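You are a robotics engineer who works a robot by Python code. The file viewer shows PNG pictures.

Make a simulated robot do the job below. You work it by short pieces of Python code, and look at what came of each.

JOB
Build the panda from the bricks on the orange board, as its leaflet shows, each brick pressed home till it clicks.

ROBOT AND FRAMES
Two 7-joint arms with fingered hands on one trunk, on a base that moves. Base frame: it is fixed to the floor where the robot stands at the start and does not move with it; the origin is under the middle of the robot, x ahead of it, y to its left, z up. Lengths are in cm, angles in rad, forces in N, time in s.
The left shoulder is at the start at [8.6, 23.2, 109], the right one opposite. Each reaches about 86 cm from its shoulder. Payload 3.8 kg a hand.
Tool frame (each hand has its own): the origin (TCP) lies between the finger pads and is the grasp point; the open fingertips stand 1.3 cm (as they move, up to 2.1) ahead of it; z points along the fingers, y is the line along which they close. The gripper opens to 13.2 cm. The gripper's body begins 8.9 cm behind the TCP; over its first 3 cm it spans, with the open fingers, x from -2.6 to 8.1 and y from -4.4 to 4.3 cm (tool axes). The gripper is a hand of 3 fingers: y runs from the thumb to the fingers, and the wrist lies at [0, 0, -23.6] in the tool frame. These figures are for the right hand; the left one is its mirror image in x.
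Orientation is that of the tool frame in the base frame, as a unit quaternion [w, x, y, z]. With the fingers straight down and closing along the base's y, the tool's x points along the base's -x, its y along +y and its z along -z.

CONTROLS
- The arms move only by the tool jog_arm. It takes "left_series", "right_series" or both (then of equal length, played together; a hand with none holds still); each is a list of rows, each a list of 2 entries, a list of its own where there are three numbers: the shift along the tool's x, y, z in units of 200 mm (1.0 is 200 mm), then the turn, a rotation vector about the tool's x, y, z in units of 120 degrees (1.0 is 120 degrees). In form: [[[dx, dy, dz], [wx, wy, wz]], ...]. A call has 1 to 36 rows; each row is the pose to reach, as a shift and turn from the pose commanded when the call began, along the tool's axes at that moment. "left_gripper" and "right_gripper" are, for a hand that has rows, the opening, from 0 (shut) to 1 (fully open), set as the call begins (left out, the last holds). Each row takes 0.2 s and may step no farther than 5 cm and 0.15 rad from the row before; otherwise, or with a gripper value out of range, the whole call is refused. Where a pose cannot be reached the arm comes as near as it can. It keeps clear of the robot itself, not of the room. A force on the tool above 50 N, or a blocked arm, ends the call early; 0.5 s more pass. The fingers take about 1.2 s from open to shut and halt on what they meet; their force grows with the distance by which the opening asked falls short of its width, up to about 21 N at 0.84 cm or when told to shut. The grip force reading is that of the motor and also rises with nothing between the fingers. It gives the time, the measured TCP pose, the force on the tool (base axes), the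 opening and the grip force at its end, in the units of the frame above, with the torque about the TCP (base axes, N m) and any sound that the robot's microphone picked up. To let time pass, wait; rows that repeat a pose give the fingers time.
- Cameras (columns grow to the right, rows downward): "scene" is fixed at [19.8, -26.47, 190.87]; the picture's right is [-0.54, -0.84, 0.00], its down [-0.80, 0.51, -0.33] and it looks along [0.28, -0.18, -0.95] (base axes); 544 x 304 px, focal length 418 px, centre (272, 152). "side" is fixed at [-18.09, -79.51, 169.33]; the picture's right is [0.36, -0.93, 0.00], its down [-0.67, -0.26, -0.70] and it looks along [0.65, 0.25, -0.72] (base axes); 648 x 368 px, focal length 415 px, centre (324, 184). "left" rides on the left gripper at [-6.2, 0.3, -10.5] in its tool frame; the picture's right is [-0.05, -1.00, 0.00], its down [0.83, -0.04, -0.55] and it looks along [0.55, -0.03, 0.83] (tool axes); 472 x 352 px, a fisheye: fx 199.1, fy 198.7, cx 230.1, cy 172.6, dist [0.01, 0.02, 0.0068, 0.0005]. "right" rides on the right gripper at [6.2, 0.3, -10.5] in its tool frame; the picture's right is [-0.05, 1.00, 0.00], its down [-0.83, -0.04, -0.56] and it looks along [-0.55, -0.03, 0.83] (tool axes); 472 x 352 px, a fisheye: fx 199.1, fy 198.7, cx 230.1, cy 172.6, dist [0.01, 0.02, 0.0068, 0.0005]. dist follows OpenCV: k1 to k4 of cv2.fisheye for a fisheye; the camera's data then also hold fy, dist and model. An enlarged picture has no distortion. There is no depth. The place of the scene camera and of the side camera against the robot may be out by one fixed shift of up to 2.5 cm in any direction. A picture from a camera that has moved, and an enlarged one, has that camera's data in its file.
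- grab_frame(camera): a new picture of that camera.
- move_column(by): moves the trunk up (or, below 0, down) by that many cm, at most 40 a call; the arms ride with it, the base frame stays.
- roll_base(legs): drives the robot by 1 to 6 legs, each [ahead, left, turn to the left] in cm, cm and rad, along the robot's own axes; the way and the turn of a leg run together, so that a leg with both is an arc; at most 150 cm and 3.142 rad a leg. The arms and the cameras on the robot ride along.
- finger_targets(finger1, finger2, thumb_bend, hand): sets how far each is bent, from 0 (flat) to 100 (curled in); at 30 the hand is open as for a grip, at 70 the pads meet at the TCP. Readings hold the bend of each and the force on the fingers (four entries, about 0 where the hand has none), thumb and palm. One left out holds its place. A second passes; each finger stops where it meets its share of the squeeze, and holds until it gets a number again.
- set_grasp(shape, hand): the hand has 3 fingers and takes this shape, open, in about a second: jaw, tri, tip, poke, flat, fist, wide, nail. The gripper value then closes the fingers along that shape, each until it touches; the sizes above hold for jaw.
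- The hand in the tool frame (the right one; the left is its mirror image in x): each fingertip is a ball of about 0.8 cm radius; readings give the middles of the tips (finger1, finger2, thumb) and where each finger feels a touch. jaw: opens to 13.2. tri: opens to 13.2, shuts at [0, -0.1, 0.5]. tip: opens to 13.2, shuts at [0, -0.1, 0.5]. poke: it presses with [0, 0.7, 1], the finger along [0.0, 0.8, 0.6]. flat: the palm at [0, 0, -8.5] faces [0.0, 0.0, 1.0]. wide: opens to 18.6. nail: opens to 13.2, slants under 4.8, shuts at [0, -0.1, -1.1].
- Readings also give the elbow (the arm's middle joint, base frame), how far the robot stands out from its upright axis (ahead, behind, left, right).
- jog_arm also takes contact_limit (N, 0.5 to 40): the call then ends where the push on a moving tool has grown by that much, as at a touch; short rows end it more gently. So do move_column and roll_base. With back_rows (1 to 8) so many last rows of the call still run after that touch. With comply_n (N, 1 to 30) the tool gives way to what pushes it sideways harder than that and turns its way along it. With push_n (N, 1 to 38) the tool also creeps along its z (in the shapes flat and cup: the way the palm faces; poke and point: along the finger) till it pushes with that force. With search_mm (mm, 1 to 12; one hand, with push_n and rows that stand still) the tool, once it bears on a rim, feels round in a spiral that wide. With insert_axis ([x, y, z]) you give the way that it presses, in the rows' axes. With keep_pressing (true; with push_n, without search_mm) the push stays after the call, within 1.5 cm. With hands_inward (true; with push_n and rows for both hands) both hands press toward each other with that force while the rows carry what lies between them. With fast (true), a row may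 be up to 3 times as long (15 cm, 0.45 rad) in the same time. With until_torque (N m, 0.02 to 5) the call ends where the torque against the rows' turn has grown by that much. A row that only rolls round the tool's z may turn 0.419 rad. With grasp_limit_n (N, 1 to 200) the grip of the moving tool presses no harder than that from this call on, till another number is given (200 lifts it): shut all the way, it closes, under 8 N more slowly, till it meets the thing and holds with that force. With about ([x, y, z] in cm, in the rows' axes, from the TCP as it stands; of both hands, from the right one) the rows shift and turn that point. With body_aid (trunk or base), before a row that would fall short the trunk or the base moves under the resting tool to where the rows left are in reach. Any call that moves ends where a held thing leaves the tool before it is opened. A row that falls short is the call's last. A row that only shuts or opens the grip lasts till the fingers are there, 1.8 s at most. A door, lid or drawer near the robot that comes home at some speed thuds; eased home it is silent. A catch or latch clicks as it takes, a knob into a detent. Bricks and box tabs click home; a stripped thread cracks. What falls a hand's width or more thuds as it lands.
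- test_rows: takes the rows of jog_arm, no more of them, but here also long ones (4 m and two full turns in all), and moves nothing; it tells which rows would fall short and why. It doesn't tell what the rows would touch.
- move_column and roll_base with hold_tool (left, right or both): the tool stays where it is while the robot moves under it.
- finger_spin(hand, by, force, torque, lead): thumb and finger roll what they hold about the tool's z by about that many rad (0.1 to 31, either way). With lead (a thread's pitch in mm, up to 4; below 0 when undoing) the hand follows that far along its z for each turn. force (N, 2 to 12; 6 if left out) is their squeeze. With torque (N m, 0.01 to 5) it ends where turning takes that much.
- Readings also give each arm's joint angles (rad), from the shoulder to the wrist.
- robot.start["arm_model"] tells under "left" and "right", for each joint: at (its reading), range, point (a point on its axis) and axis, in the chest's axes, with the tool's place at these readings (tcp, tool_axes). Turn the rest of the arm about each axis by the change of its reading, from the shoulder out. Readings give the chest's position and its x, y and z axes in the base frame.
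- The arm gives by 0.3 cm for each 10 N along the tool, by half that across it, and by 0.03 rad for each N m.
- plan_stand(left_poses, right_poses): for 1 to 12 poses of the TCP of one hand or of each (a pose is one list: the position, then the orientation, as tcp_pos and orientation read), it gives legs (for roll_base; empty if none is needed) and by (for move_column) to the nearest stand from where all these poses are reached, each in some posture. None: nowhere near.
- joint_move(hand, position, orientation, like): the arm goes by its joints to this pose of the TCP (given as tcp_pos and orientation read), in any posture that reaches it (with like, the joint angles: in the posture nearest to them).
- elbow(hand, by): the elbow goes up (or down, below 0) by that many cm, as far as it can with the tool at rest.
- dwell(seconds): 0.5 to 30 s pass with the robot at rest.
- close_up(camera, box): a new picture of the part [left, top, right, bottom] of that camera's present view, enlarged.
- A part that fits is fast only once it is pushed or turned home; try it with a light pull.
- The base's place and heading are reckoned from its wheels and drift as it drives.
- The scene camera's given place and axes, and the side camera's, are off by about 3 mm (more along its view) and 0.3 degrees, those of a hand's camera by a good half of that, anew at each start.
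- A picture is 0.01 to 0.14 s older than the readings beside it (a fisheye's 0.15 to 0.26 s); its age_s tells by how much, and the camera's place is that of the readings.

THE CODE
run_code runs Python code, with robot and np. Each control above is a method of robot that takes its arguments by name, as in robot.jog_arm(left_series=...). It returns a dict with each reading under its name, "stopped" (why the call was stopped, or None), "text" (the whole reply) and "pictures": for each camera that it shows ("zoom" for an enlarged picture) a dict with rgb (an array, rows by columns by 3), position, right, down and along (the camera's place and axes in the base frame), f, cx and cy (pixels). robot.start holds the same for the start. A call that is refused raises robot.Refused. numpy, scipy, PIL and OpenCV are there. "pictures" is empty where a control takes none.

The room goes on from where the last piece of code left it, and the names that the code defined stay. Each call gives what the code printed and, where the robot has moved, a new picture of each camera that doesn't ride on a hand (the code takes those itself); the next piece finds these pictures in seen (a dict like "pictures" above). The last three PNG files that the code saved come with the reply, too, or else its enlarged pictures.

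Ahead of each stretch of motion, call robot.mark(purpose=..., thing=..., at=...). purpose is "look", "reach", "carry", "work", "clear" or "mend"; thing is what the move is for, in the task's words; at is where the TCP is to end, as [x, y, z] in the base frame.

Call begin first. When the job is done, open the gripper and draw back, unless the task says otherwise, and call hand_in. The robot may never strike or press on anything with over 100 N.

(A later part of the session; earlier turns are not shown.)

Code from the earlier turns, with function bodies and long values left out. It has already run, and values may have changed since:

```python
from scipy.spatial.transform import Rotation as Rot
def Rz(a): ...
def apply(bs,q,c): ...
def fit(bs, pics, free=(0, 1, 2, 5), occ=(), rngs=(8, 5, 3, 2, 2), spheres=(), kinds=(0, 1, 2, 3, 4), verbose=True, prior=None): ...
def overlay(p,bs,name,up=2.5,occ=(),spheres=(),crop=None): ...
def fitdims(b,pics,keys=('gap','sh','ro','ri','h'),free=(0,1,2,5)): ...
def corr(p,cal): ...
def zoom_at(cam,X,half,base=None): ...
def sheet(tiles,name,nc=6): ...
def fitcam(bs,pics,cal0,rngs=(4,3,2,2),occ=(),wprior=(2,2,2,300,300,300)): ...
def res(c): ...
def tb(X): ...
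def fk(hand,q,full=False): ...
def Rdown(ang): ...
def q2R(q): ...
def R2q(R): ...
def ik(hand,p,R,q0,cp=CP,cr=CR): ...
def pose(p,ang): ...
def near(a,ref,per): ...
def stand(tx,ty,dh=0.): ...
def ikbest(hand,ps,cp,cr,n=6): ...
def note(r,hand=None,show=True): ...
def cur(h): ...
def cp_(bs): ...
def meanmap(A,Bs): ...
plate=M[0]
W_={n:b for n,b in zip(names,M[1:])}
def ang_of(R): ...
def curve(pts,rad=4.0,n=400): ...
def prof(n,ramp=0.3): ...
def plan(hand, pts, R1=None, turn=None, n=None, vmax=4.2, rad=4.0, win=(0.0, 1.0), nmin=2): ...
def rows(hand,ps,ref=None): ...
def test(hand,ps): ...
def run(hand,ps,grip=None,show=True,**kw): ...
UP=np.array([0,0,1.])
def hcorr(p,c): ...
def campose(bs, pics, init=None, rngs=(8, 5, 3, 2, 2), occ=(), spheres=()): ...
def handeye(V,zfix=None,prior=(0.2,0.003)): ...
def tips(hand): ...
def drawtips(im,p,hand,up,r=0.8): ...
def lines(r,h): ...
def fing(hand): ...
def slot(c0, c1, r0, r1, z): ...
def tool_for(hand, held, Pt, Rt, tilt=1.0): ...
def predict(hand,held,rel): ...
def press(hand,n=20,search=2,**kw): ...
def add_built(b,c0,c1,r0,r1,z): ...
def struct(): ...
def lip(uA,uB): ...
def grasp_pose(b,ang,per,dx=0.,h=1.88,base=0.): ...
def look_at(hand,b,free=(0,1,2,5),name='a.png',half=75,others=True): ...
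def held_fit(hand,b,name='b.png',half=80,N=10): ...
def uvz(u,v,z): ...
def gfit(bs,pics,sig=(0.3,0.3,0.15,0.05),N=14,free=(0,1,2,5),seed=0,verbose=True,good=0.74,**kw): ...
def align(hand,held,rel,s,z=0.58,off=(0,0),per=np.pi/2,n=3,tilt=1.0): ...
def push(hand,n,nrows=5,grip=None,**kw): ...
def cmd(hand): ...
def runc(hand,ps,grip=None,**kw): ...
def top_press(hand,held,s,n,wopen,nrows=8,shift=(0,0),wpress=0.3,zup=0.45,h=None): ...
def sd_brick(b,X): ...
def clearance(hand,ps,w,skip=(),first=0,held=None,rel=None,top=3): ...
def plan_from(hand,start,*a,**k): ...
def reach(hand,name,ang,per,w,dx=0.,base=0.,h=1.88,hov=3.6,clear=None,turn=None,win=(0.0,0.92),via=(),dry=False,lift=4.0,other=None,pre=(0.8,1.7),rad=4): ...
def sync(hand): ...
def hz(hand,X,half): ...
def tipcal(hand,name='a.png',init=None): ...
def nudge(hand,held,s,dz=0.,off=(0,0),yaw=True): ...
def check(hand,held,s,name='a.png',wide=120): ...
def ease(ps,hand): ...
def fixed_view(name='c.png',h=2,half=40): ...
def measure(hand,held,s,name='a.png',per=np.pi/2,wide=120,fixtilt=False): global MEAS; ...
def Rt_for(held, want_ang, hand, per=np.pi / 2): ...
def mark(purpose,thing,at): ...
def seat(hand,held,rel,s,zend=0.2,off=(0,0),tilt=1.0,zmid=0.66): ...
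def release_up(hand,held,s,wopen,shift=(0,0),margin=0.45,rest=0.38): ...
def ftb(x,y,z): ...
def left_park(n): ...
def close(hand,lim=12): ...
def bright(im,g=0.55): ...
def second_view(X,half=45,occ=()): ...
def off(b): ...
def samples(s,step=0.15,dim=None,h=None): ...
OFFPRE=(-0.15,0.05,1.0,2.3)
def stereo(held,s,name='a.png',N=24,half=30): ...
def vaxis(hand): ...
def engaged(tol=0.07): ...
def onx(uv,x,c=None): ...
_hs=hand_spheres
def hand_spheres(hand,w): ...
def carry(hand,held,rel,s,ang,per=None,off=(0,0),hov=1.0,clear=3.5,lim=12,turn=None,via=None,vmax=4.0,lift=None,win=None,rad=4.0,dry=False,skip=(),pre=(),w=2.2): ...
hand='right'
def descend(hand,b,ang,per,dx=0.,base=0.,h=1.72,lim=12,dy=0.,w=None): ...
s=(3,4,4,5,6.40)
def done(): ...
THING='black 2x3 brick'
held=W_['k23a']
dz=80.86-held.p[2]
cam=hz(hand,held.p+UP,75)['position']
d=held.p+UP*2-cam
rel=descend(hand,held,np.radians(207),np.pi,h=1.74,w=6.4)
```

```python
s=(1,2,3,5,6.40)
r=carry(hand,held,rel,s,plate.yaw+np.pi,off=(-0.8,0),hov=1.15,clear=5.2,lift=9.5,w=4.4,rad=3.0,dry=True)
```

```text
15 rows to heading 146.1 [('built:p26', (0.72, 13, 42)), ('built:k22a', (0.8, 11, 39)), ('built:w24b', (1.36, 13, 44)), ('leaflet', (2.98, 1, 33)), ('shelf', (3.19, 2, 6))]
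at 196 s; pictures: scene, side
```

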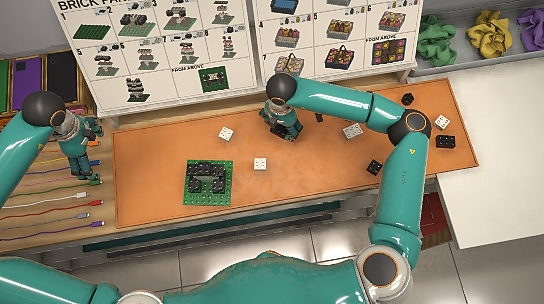

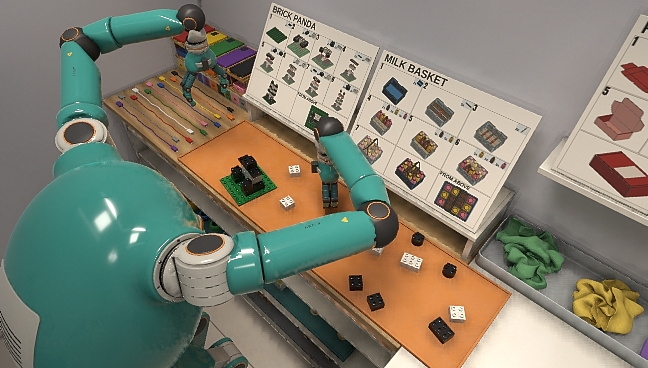

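```python
def lagged(hand,ps,sub=4,tau=0.15):
    # the poses as the arm would follow them, finer and smoothed
    al=[cur(hand)]+list(ps)+[ps[-1]]*3;out=[];x=al[0][0].copy();k=1-np.exp(-0.2/sub/tau)
    for a,b in zip(al,al[1:]):
        dv=Rot.from_matrix(a[1].T@b[1]).as_rotvec()
        for t in (np.arange(sub)+1)/sub:
            x=x+k*(a[0]+t*(b[0]-a[0])-x);out.append((x.copy(),a[1]@Rot.from_rotvec(dv*max(t-0.5,0)).as_matrix()))
    return out
def carry(hand,held,rel,s,ang,per=None,off=(0,0),hov=1.0,clear=3.5,lim=12,turn=None,via=None,vmax=4.0,lift=None,win=None,rad=4.0,dry=False,skip=(),pre=(),w=2.2,grip=0):
    Pt=slot(*s);Rt=Rt_for(held,ang,hand)
    pt,R1=tool_for(hand,held,Pt+uvz(off[0],off[1],hov),Rt)
    p,R=cur(hand);zc=pt[2]-hov+clear
    ps=[(p+UP*z,R) for z in pre];s0=ps[-1] if ps else (p,R)
    pts=[np.r_[p[:2],max(p[2]+3.5,zc) if lift is None else p[2]+lift]]+(list(via) if via is not None else [])+[np.r_[pt[:2],zc],pt]
    ps=ps+ease(plan_from(hand,s0,pts,R1,vmax=vmax,rad=rad,turn=turn,win=win or (0.12,0.8)),hand)
    t=test(hand,ps);cl=clearance(hand,ps,w,skip=(held.name,)+tuple(skip),first=1,held=held,rel=rel,top=4);print(len(ps),'rows to heading %.1f'%np.degrees(ang_of(R1)),cl)
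    c2=clearance(hand,lagged(hand,ps),w,skip=(held.name,)+tuple(skip),first=8,held=held,rel=rel,top=4);print('  with lag',c2)
    if not t.startswith('every row'): print(t);return None
    if dry or min(cl[0][1][0],c2[0][1][0])<0.3: return None
    mark('carry',THING,pt-UP*hov)
    r=runc(hand,ps,grip=grip,grasp_limit_n=lim)
    print('carried: p',r[hand+'_tcp_pos'],'want',pt,'F',r[hand+'_contact_force'],'w',r[hand+'_width'],'g',r[hand+'_grip_force'],'ff',r[hand+'_finger forces'],'q',r[hand+'_joint angles'],'t',r['time_s'],r.get('stopped'),r.get('heard'))
    predict(hand,held,rel);return r
for cl_,rad_ in((5.2,3),(6,3),(6,2.2)):
    carry(hand,held,rel,s,plate.yaw+np.pi,off=(-0.85,0),hov=1.15,clear=cl_,lift=9.5,w=4.4,rad=rad_,dry=True)
```

```text
15 rows to heading 146.1 [('built:p26', (0.72, 13, 42)), ('built:k22a', (0.85, 14, 39)), ('built:w24b', (1.36, 13, 44)), ('leaflet', (2.99, 1, 33))]
  with lag [('built:k22a', (0.63, 49, 44)), ('built:p26', (0.72, 66, 42)), ('built:w24b', (1.36, 66, 44)), ('leaflet', (2.87, 8, 33))]
16 rows to heading 146.1 [('built:p26', (0.72, 14, 42)), ('built:k22a', (0.85, 15, 39)), ('built:w24b', (1.36, 14, 44)), ('leaflet', (2.89, 1, 33))]
  with lag [('built:p26', (0.72, 70, 42)), ('built:k22a', (0.72, 53, 44)), ('built:w24b', (1.36, 70, 44)), ('leaflet', (2.78, 8, 33))]
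16 rows to heading 146.1 [('built:p26', (0.72, 14, 42)), ('built:k22a', (0.85, 15, 39)), ('built:w24b', (1.36, 14, 44)), ('leaflet', (2.9, 1, 33))]
  with lag [('built:p26', (0.72, 70, 42)), ('built:k22a', (0.74, 53, 44)), ('built:w24b', (1.36, 70, 44)), ('leaflet', (2.79, 8, 33))]
at 196 s; pictures: scene, side
```

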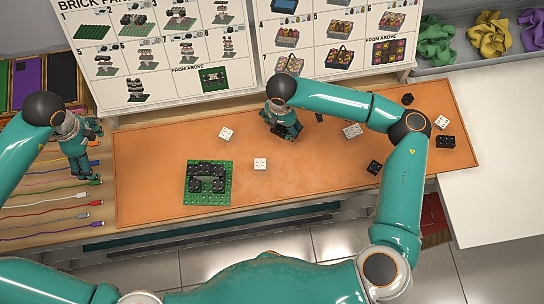

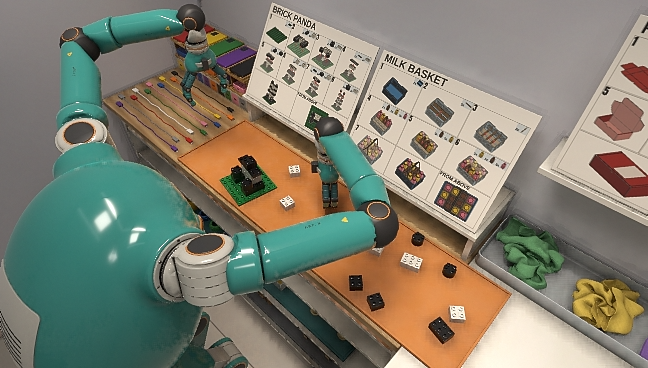

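```python
r=carry(hand,held,rel,s,plate.yaw+np.pi,off=(-0.9,0),hov=1.25,clear=6,lift=9.5,w=4.4,rad=2.6)
if r is not None:
    rel=measure(hand,held,s)
    h2=held.copy();rel2=stereo(h2,s,half=36,name='b.png')
```

```text
16 rows to heading 146.1 [('built:p26', (0.82, 14, 42)), ('built:k22a', (0.9, 15, 39)), ('built:w24b', (1.46, 14, 44)), ('leaflet', (2.89, 1, 33))]
  with lag [('built:k22a', (0.8, 54, 44)), ('built:p26', (0.82, 70, 42)), ('built:w24b', (1.46, 70, 44)), ('leaflet', (2.78, 8, 33))]
carried: p [58.15, -24.89, 91.14] want [ 57.896 -24.776  91.128] F [0.0, -0.6, 0.2] w 4.33 g 12.4 ff [5.4, 5.6, 0.0, 0.0, 11.0, 0.0] q [2.138, 0.302, -1.215, 1.421, -1.503, 1.67, 1.789] t 199.4 None None
k23a [ 57.984 -24.841  89.256] yaw 146.00 tilt [0.098 0.259] {'n': 279, 'nv': 328, 'inl': 0.79, 'med': 0.23}
plate [ 54.977 -27.737  80.951] yaw -33.92 tilt [-0.015 -0.077] {'n': 2984, 'nv': 3123, 'inl': 0.76, 'med': 0.31}
   offset u -0.892 v 0.074 z 1.299  dyaw -0.07  tilt u -0.34 v -0.09
   in tool [0.071 0.042 1.748] tips z [1.28 1.25 1.33]
plate [ 55.101 -27.707  81.163] yaw -34.08 tilt [-0.058  0.09 ] {'n': 3462, 'nv': 3673, 'inl': 0.81, 'med': 0.3}
0.74 u -0.876 v 0.079 z 1.314 yaw -0.20 tilt -0.63 -0.40
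0.74 u -0.876 v 0.080 z 1.314 yaw -0.21 tilt -0.62 -0.40
0.74 u -0.876 v 0.080 z 1.314 yaw -0.21 tilt -0.62 -0.40
   in tool [0.086 0.037 1.734] tips [[2.87, 1.17, 1.27], [2.86, -1.27, 1.26], [-3.0, -0.1, 1.3]]
at 199 s; pictures: scene, side, a.png, b.png
```

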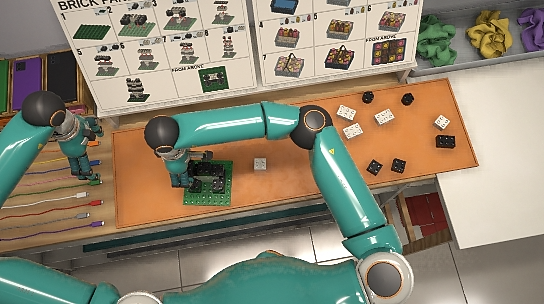

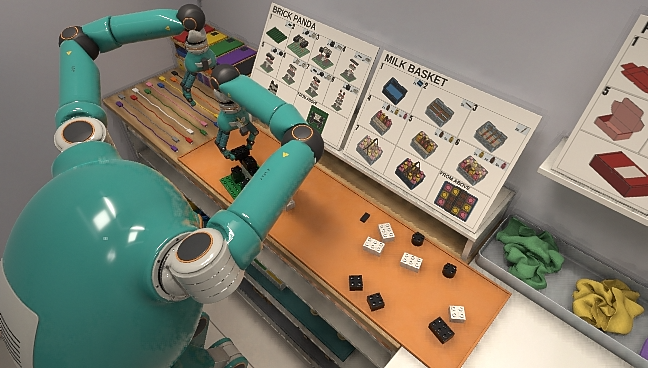

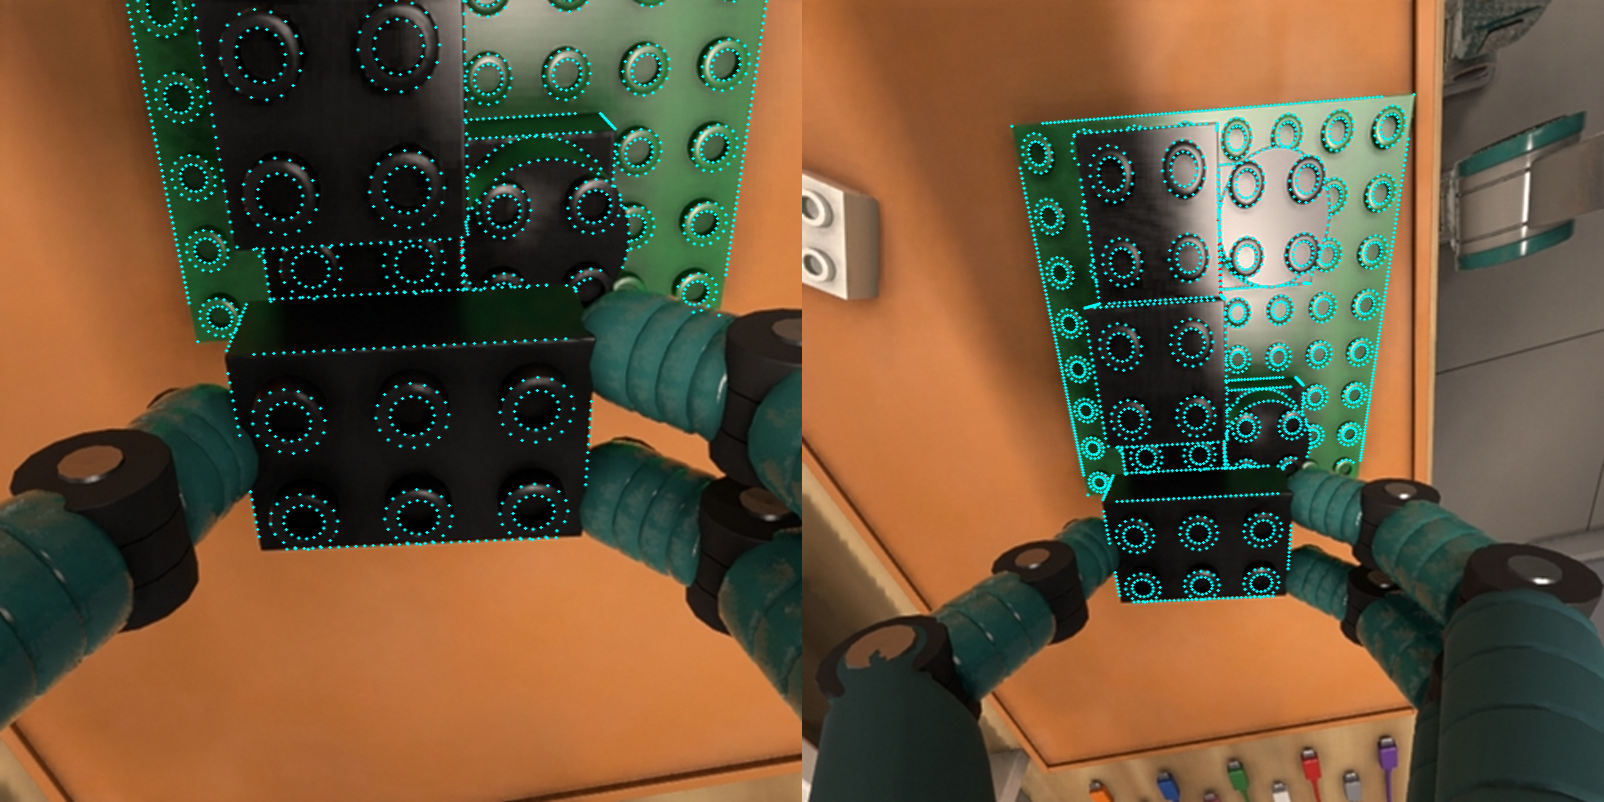

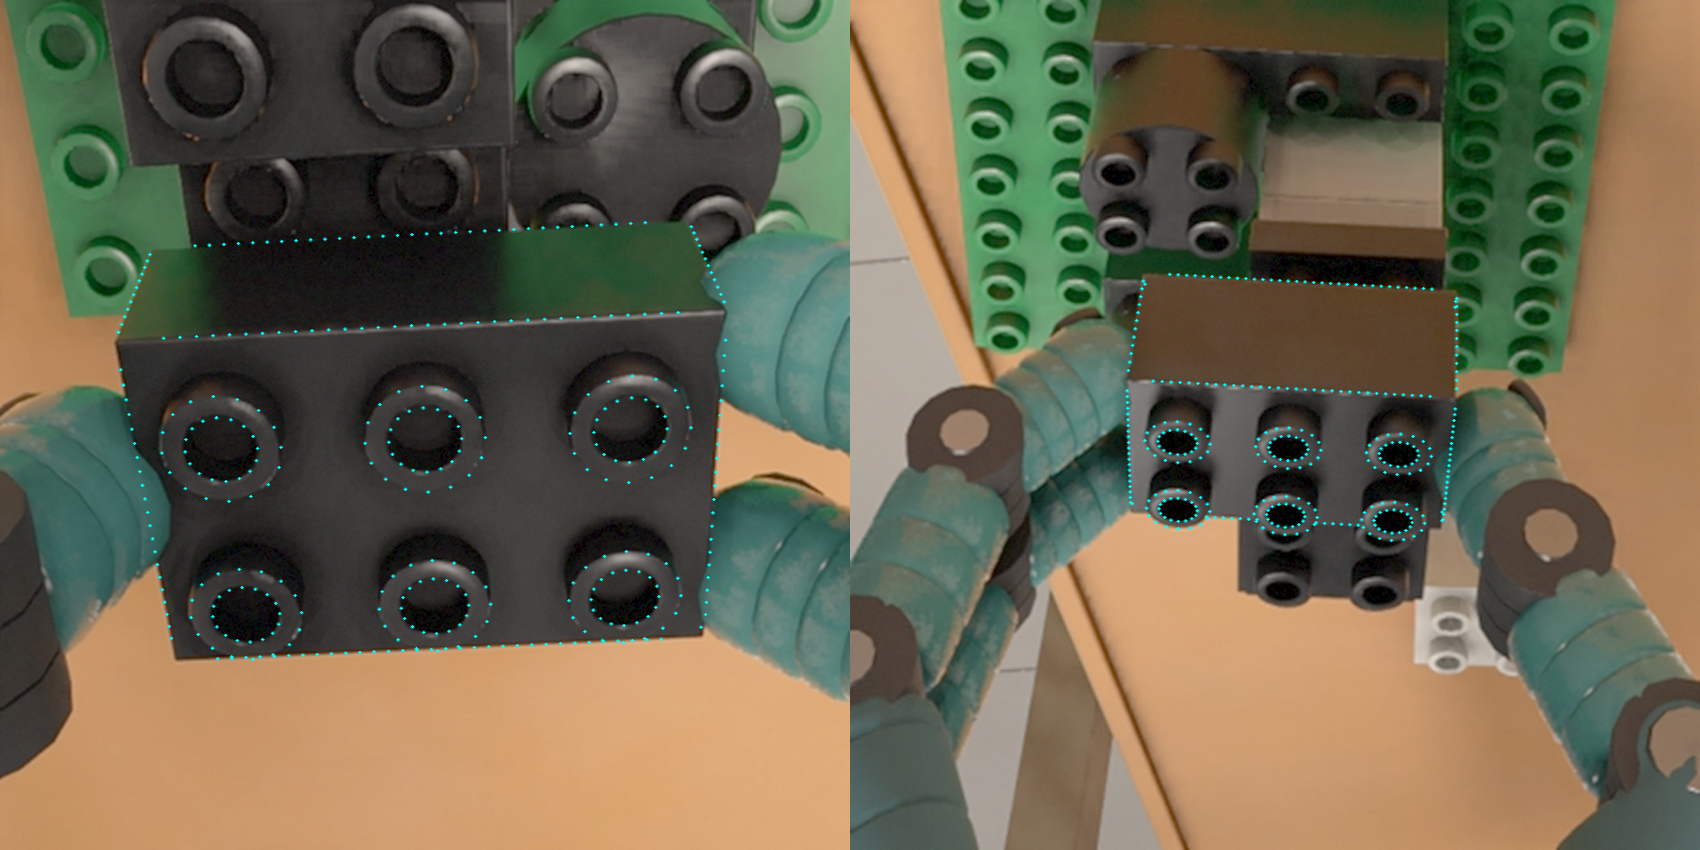

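```python
held.p=(held.p+h2.p)/2;p,R=cur(hand);rel=(R.T@(held.p-p),R.T@held.R)
seat(hand,held,rel,s,off=(-0.02,0),zmid=0.72)
rel=measure(hand,held,s);print(engaged())
```

```text
seated: F [0.4, 0.6, 1.7] w 4.34 ff [5.6, 5.8, 0.0, 0.0, 11.4, 0.1] t 200.9 None heard None
k23a [ 57.393 -25.423  88.329] yaw 146.18 tilt [-0.369 -0.093] {'n': 269, 'nv': 328, 'inl': 0.75, 'med': 0.24}
plate [ 54.939 -27.659  81.006] yaw -33.88 tilt [0.114 0.073] {'n': 2947, 'nv': 3073, 'inl': 0.77, 'med': 0.31}
   offset u -0.008 v -0.016 z 0.330  dyaw 0.06  tilt u 0.41 v -0.31
   in tool [0.05  0.042 1.732] tips z [1.28 1.23 1.3 ]
True
at 201 s; pictures: scene, side, a.png
```

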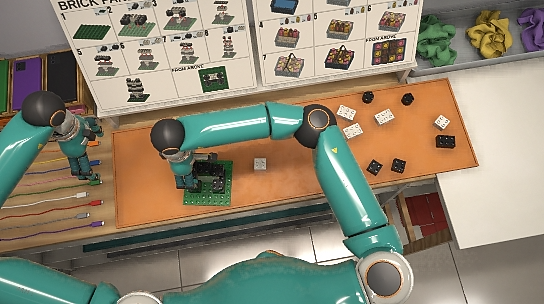

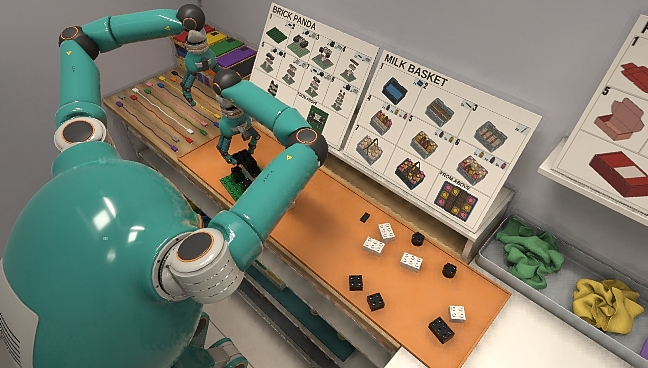

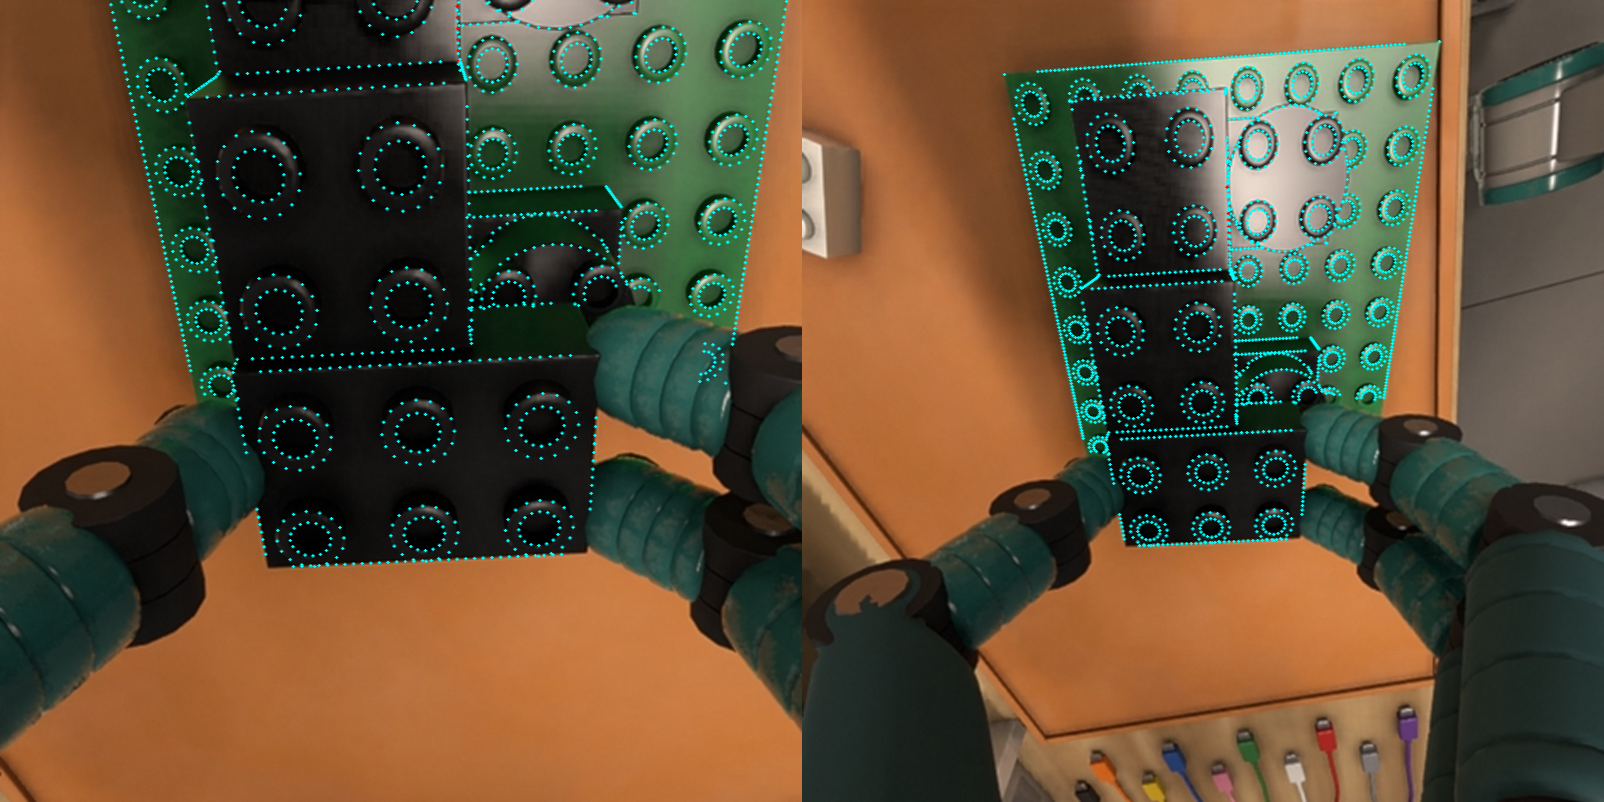

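```python
r=push(hand,19,7,grip=0,grasp_limit_n=21,insert_axis=vaxis(hand))
held.p=slot(*s)+UP*0.08
rel=measure(hand,held,s)
h2=held.copy();rel2=stereo(h2,s,half=40,name='b.png')
```

```text
pushed: moved [-0.013 -0.137 -0.631] F [0.1, -1.0, 18.7] mean [0.03, -0.69, 13.68] T [-0.02, 0.02, 0.05] w 4.35 g 20.9 ff [11.4, 11.3, 0.0, 0.0, 23.3, 0.1] t 202.5 | stopped: None | heard: click
k23a [ 57.44  -25.418  87.994] yaw 146.05 tilt [-0.235  0.519] {'n': 279, 'nv': 335, 'inl': 0.76, 'med': 0.25}
plate [ 54.969 -27.64   81.008] yaw -33.89 tilt [0.191 0.04 ] {'n': 2836, 'nv': 2936, 'inl': 0.77, 'med': 0.32}
   offset u -0.005 v -0.004 z -0.005  dyaw -0.06  tilt u -0.16 v -0.62
   in tool [0.087 0.029 1.565] tips z [1.16 1.19 1.13]
plate [ 55.097 -27.731  81.036] yaw -33.92 tilt [ 0.022 -0.028] {'n': 3696, 'nv': 3891, 'inl': 0.82, 'med': 0.3}
0.78 u -0.004 v -0.005 z -0.002 yaw -0.10 tilt -0.23 -0.57
0.78 u -0.004 v -0.005 z -0.002 yaw -0.10 tilt -0.23 -0.57
0.78 u -0.004 v -0.005 z -0.002 yaw -0.10 tilt -0.23 -0.57
   in tool [0.089 0.03  1.562] tips [[2.82, 1.11, 1.15], [2.9, -1.3, 1.19], [-2.99, -0.1, 1.13]]
at 203 s; pictures: scene, side, a.png, b.png
```

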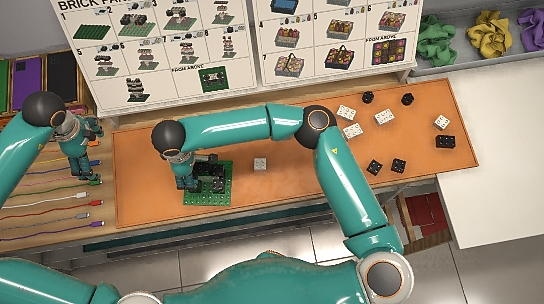

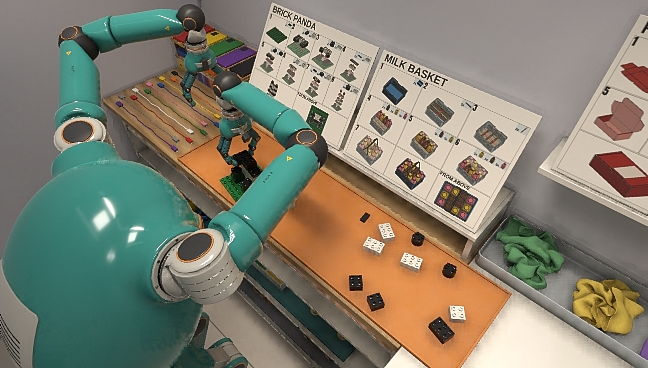

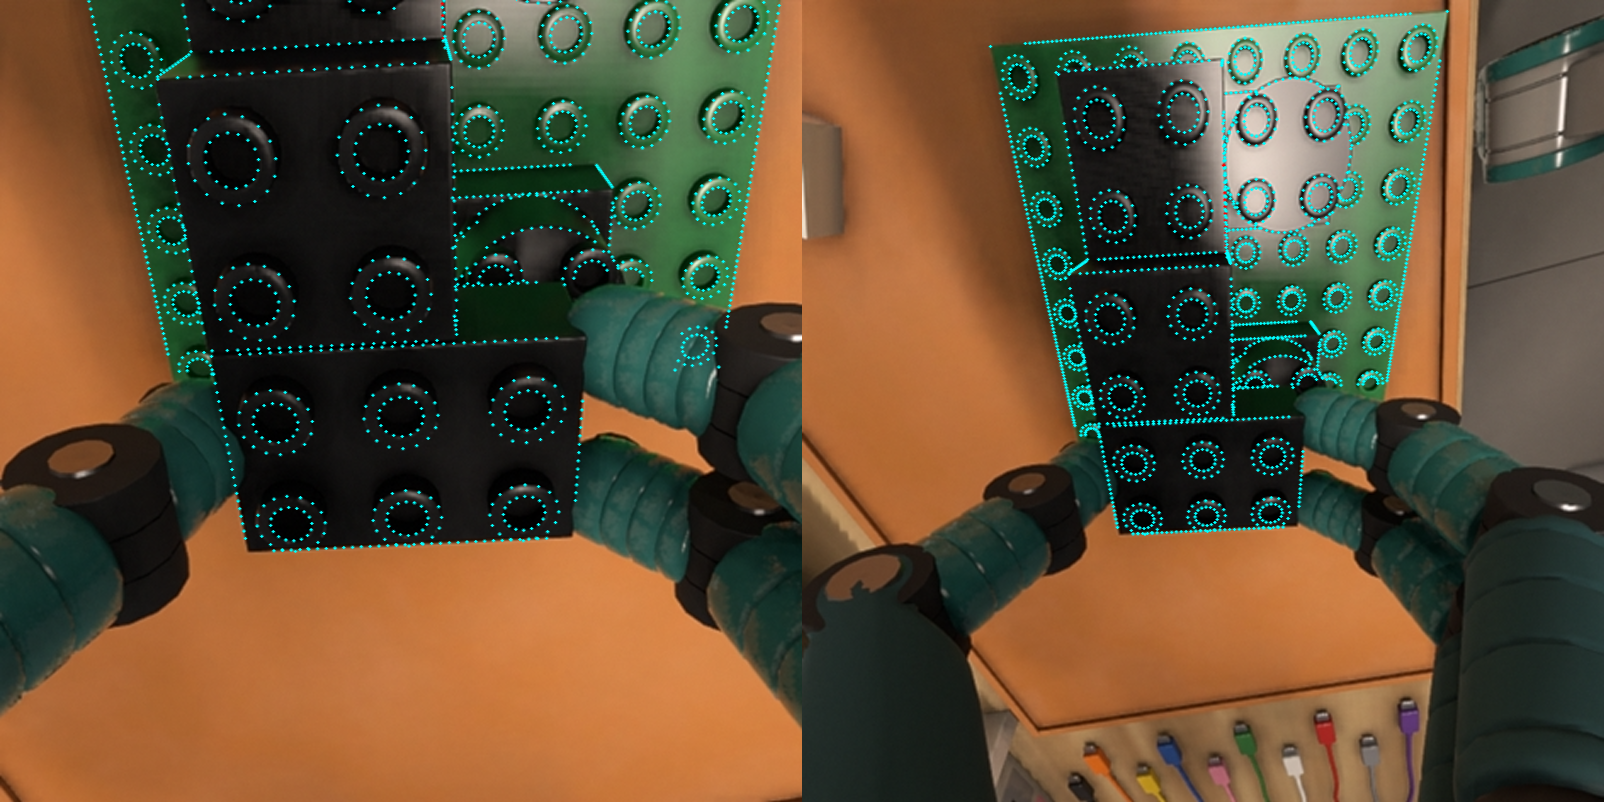

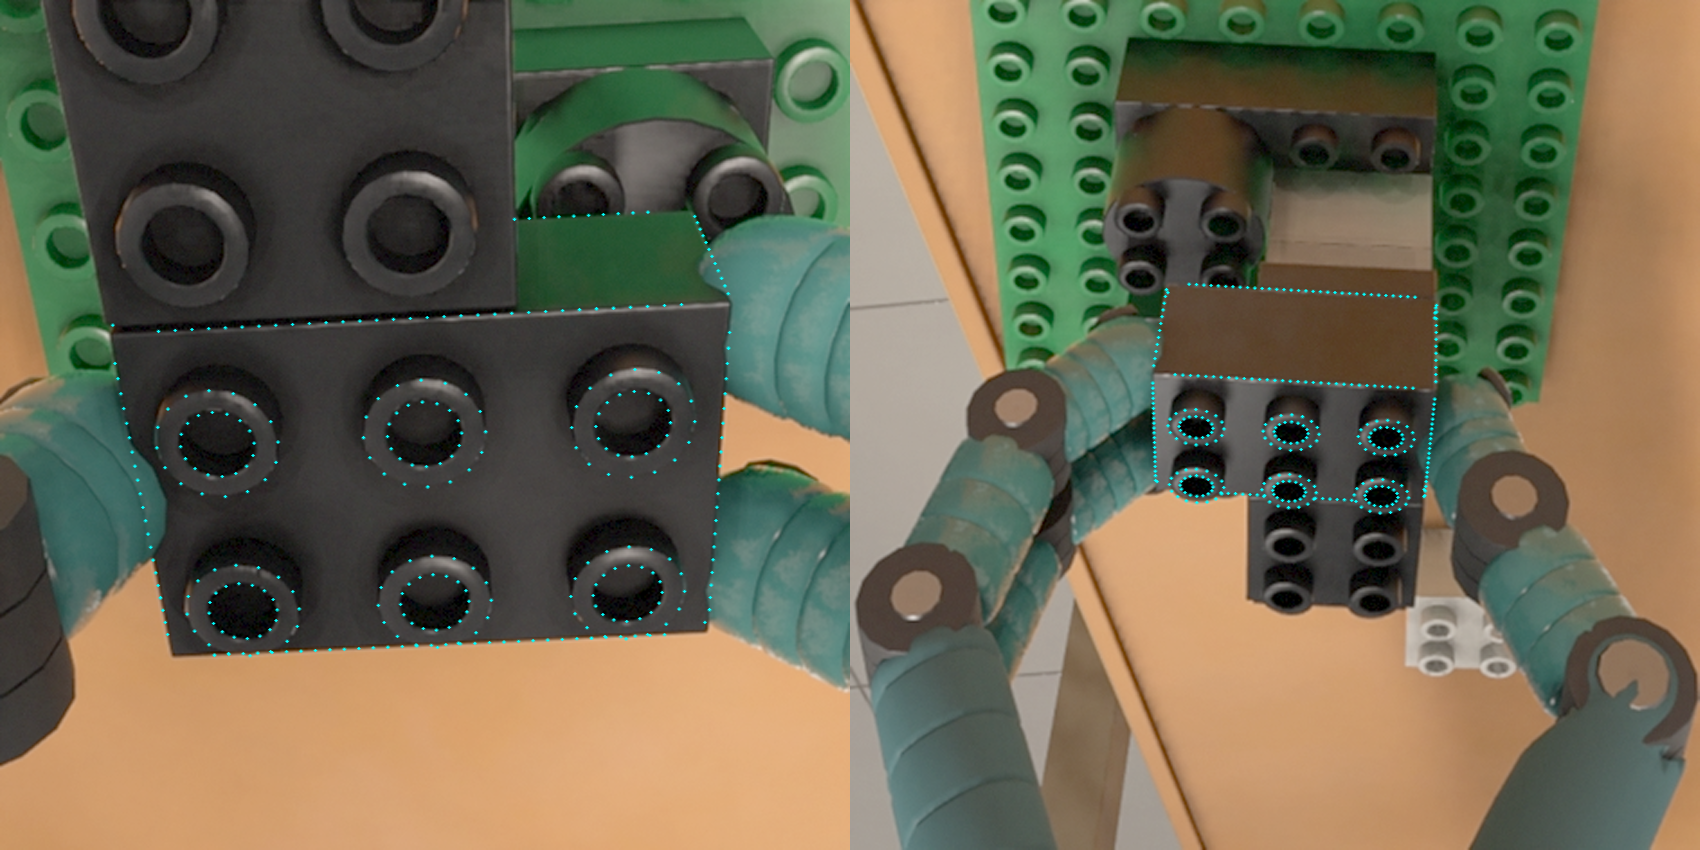

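```python
done()
def reach(hand,name,ang,per,w,dx=0.,base=0.,h=1.74,hov=3.6,clear=None,turn=None,win=(0.08,0.92),via=(),dry=False,lift=4.0,pre=(0.8,1.7),rad=4,minc=0.8):
    b=W_[name];g,Rg=grasp_pose(b,ang,per,dx,h,base);p,R=cur(hand)
    ps=[(p+UP*z,R) for z in pre];s0=ps[-1] if ps else (p,R)
    ps=ps+ease(plan_from(hand,s0,([p+UP*lift] if lift else [])+list(via)+[g+UP*(clear or hov+3.0),g+UP*hov],Rg,rad=rad,win=win,turn=turn),hand)
    t=test(hand,ps);print(len(ps),'rows, heading %.1f;'%np.degrees(ang_of(Rg)),t.split('\n')[0] if t.startswith('every') else t)
    c1=clearance(hand,lagged(hand,ps),w,first=4*len(pre)+2);c2=clearance(hand,[(g,Rg)],w,skip=(name,))
    print(' way',c1,' at grasp',c2)
    if dry or not t.startswith('every') or min(c1[0][1][0],c2[0][1][0])<minc: return None
    mark('reach',THING,g)
    a={hand+'_series':rows(hand,ps,cmd(hand)),hand+'_gripper':w/13.2}
    r=note(robot.jog_arm(**a),hand,False)
    print('reached: p',r[hand+'_tcp_pos'],'want',ps[-1][0],'w',r[hand+'_width'],'q',r[hand+'_joint angles'],'t',r['time_s'],r.get('stopped'),r.get('heard'))
    return r
held=W_['k23b']
r=reach(hand,'k23b',np.radians(233),np.pi,7.4,lift=5.5,clear=8,pre=OFFPRE)
if r is not None: o=look_at(hand,held)
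```

```text
30 rows, heading -126.8; every row is in reach
 way [('built:k23a', (1.54, 18, 18)), ('built:k22a', (2.25, 18, 0)), ('k23b', (2.66, 131, 9))]  at grasp [('w22d', (4.19, 0, 0)), ('k22c', (8.1, 0, 4)), ('leaflet', (9.0, 0, 0))]
reached: p [29.52, -90.21, 85.95] want [ 29.514 -89.865  86.34 ] w 7.23 q [1.337, 1.995, -1.175, 1.644, -1.232, 1.279, -1.309] t 208.6 None None
k23b [ 29.608 -89.728  81.016] yaw -127.09 tilt [0. 0.] {'n': 353, 'nv': 356, 'inl': 0.77, 'med': 0.33}
   moved from map [0.064 0.097 0.016] -0.26
at 209 s; pictures: scene, side, a.png
```

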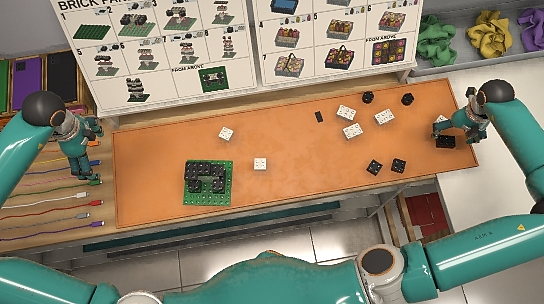

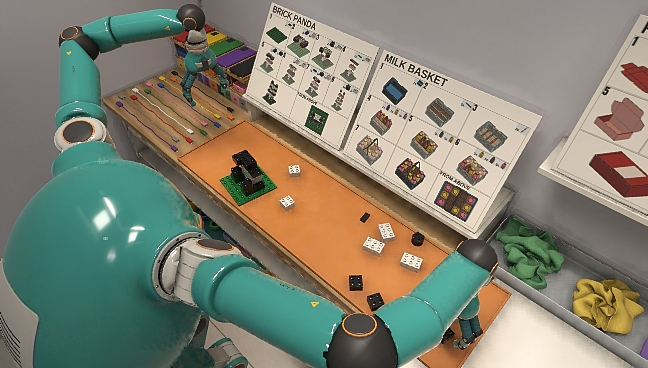

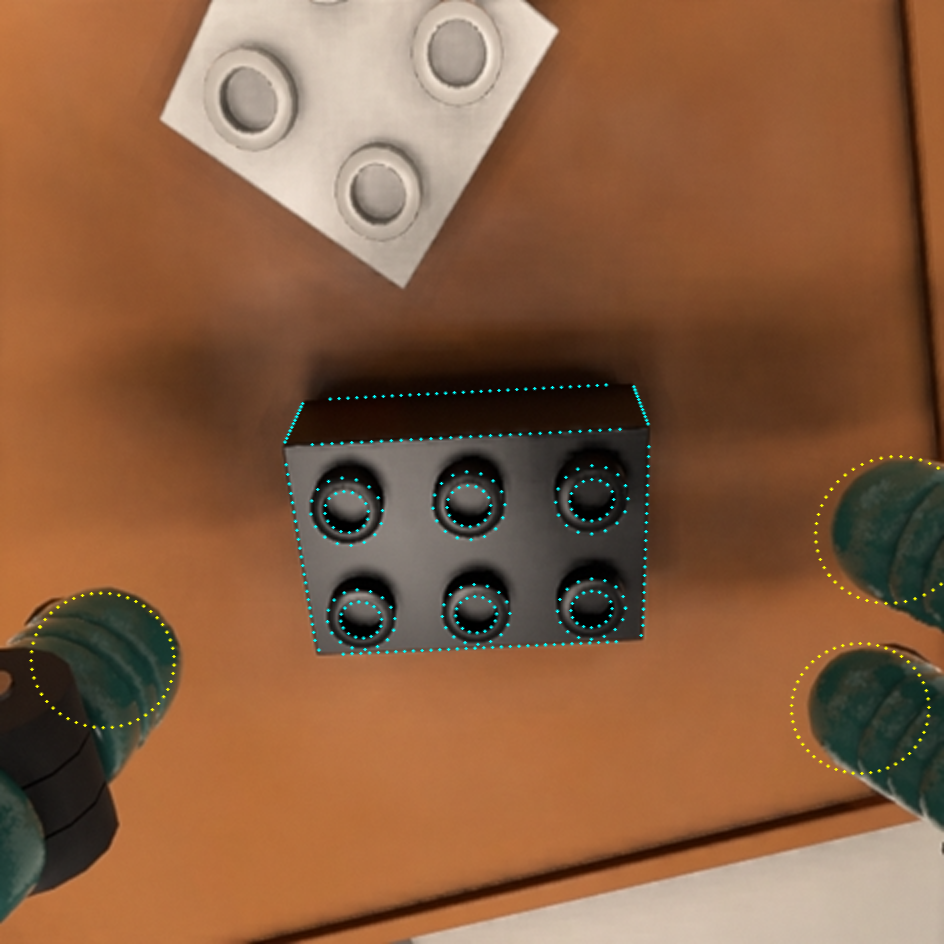

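```python
rel=descend(hand,held,np.radians(233),np.pi,h=1.72,w=6.4)
print(rel is not None)
s=(5,6,3,5,6.40)
if rel is not None: carry(hand,held,rel,s,plate.yaw+np.pi,off=(0.8,0),hov=1.25,clear=5,lift=6,w=4.4,rad=3.5,dry=True)
```

```text
down: p [29.8, -89.93, 82.83] want [ 29.578 -89.768  82.736] F [0.9, 0.3, 0.1] w 6.36 None None
closed: p [29.81, -89.93, 82.85] F [0.2, 0.0, -0.3] w 4.33 g 12.0 ff [5.1, 5.1, 0.0, 0.0, 10.3, 0.0] t 211.4 None None
k23b [ 29.601 -89.844  81.087] yaw -126.85 tilt [-0.247 -0.081] {'n': 320, 'nv': 328, 'inl': 0.77, 'med': 0.27}
   in tool [-0.041 -0.022  1.783] tips in brick [[2.94, 1.22, 1.37], [2.92, -1.19, 1.27], [-3.06, 0.06, 1.43]]
True
26 rows to heading 146.2 [('built:k22a', (0.8, 22, 40)), ('built:p26', (0.82, 24, 40)), ('built:w24b', (1.46, 24, 40)), ('w22d', (1.82, 1, 44))]
  with lag [('built:k22a', (0.8, 103, 40)), ('built:p26', (0.82, 108, 40)), ('built:w24b', (1.46, 108, 40)), ('w22d', (1.82, 8, 44))]
at 211 s; pictures: scene, side, b.png
```

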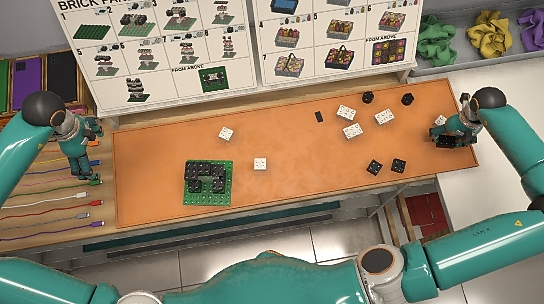

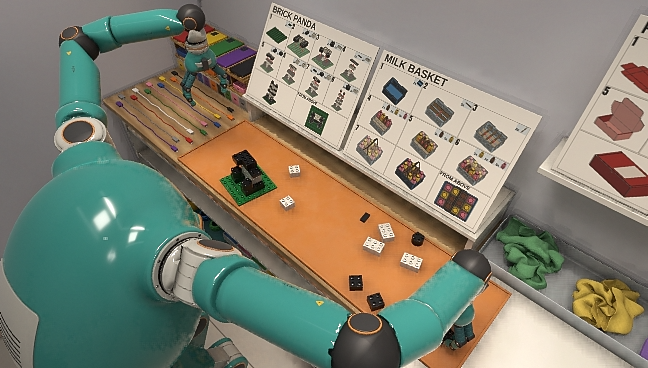

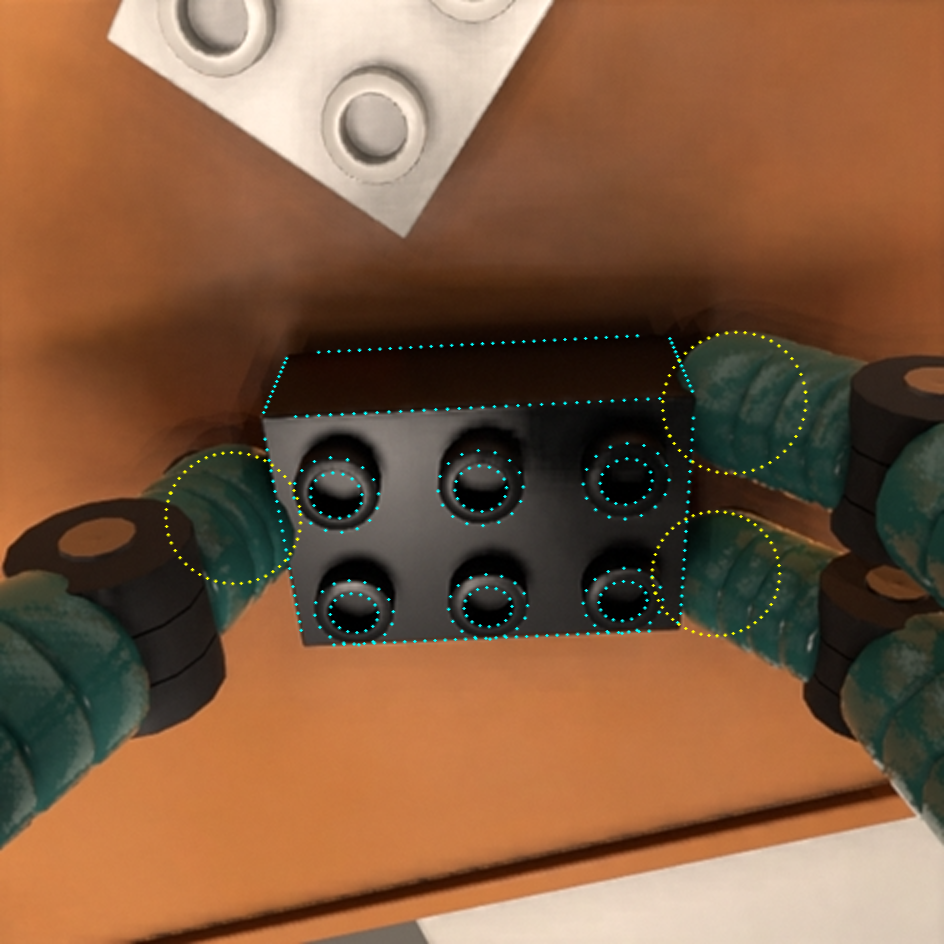

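```python
def both(half=36):
    global rel
    rel=measure(hand,held,s,name=None)
    h2=held.copy();stereo(h2,s,half=half,name='b.png',N=12)
    dd=np.linalg.norm(h2.p-held.p)
    if dd<0.15:
        held.p=(held.p+h2.p)/2;held.R=Rot.from_matrix([held.R,h2.R]).mean().as_matrix();p,R=cur(hand);rel=(R.T@(held.p-p),R.T@held.R)
    print('agree within %.3f ->'%dd,off(held));return dd<0.15
r=carry(hand,held,rel,s,plate.yaw+np.pi,off=(0.9,0),hov=1.25,clear=5,lift=6,w=4.4,rad=3.5)
if r is not None: ok=both()
```

```text
26 rows to heading 146.2 [('built:p26', (0.82, 24, 40)), ('built:k22a', (0.9, 25, 40)), ('built:w24b', (1.46, 24, 40)), ('w22d', (1.82, 1, 44))]
  with lag [('built:p26', (0.82, 108, 40)), ('built:k22a', (0.9, 103, 40)), ('built:w24b', (1.46, 108, 40)), ('w22d', (1.82, 8, 44))]
carried: p [53.62, -31.67, 91.33] want [ 53.313 -31.512  91.063] F [0.7, 0.7, -0.4] w 4.18 g 11.7 ff [5.5, 5.6, 0.0, 0.1, 10.9, 0.0] q [2.053, 0.539, -1.161, 1.754, -1.48, 1.698, 1.876] t 216.7 None None
k23b [ 53.648 -31.507  89.472] yaw 145.93 tilt [-0.428 -0.909] {'n': 291, 'nv': 333, 'inl': 0.78, 'med': 0.24}
plate [ 54.973 -27.728  81.072] yaw -33.87 tilt [0.041 0.135] {'n': 3154, 'nv': 3330, 'inl': 0.83, 'med': 0.25}
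   offset u 0.697 v 0.212 z 1.389  dyaw -0.20  tilt u 1.13 v 0.19
   in tool [-0.034 -0.022  1.763] tips z [1.36 1.17 1.41]
plate [ 55.092 -27.699  81.087] yaw -33.98 tilt [0.006 0.147] {'n': 3333, 'nv': 3528, 'inl': 0.78, 'med': 0.35}
0.74 u 0.707 v 0.216 z 1.395 yaw -0.39 tilt 0.90 -0.03
0.74 u 0.707 v 0.216 z 1.395 yaw -0.39 tilt 0.90 -0.03
0.74 u 0.707 v 0.216 z 1.395 yaw -0.39 tilt 0.90 -0.03
   in tool [-0.025 -0.027  1.757] tips [[2.93, 1.2, 1.36], [2.96, -1.19, 1.18], [-3.06, 0.03, 1.4]]
agree within 0.012 -> u 0.702 v 0.214 z 1.392 yaw -0.30 tilt 1.01 0.08
at 217 s; pictures: scene, side, b.png
```

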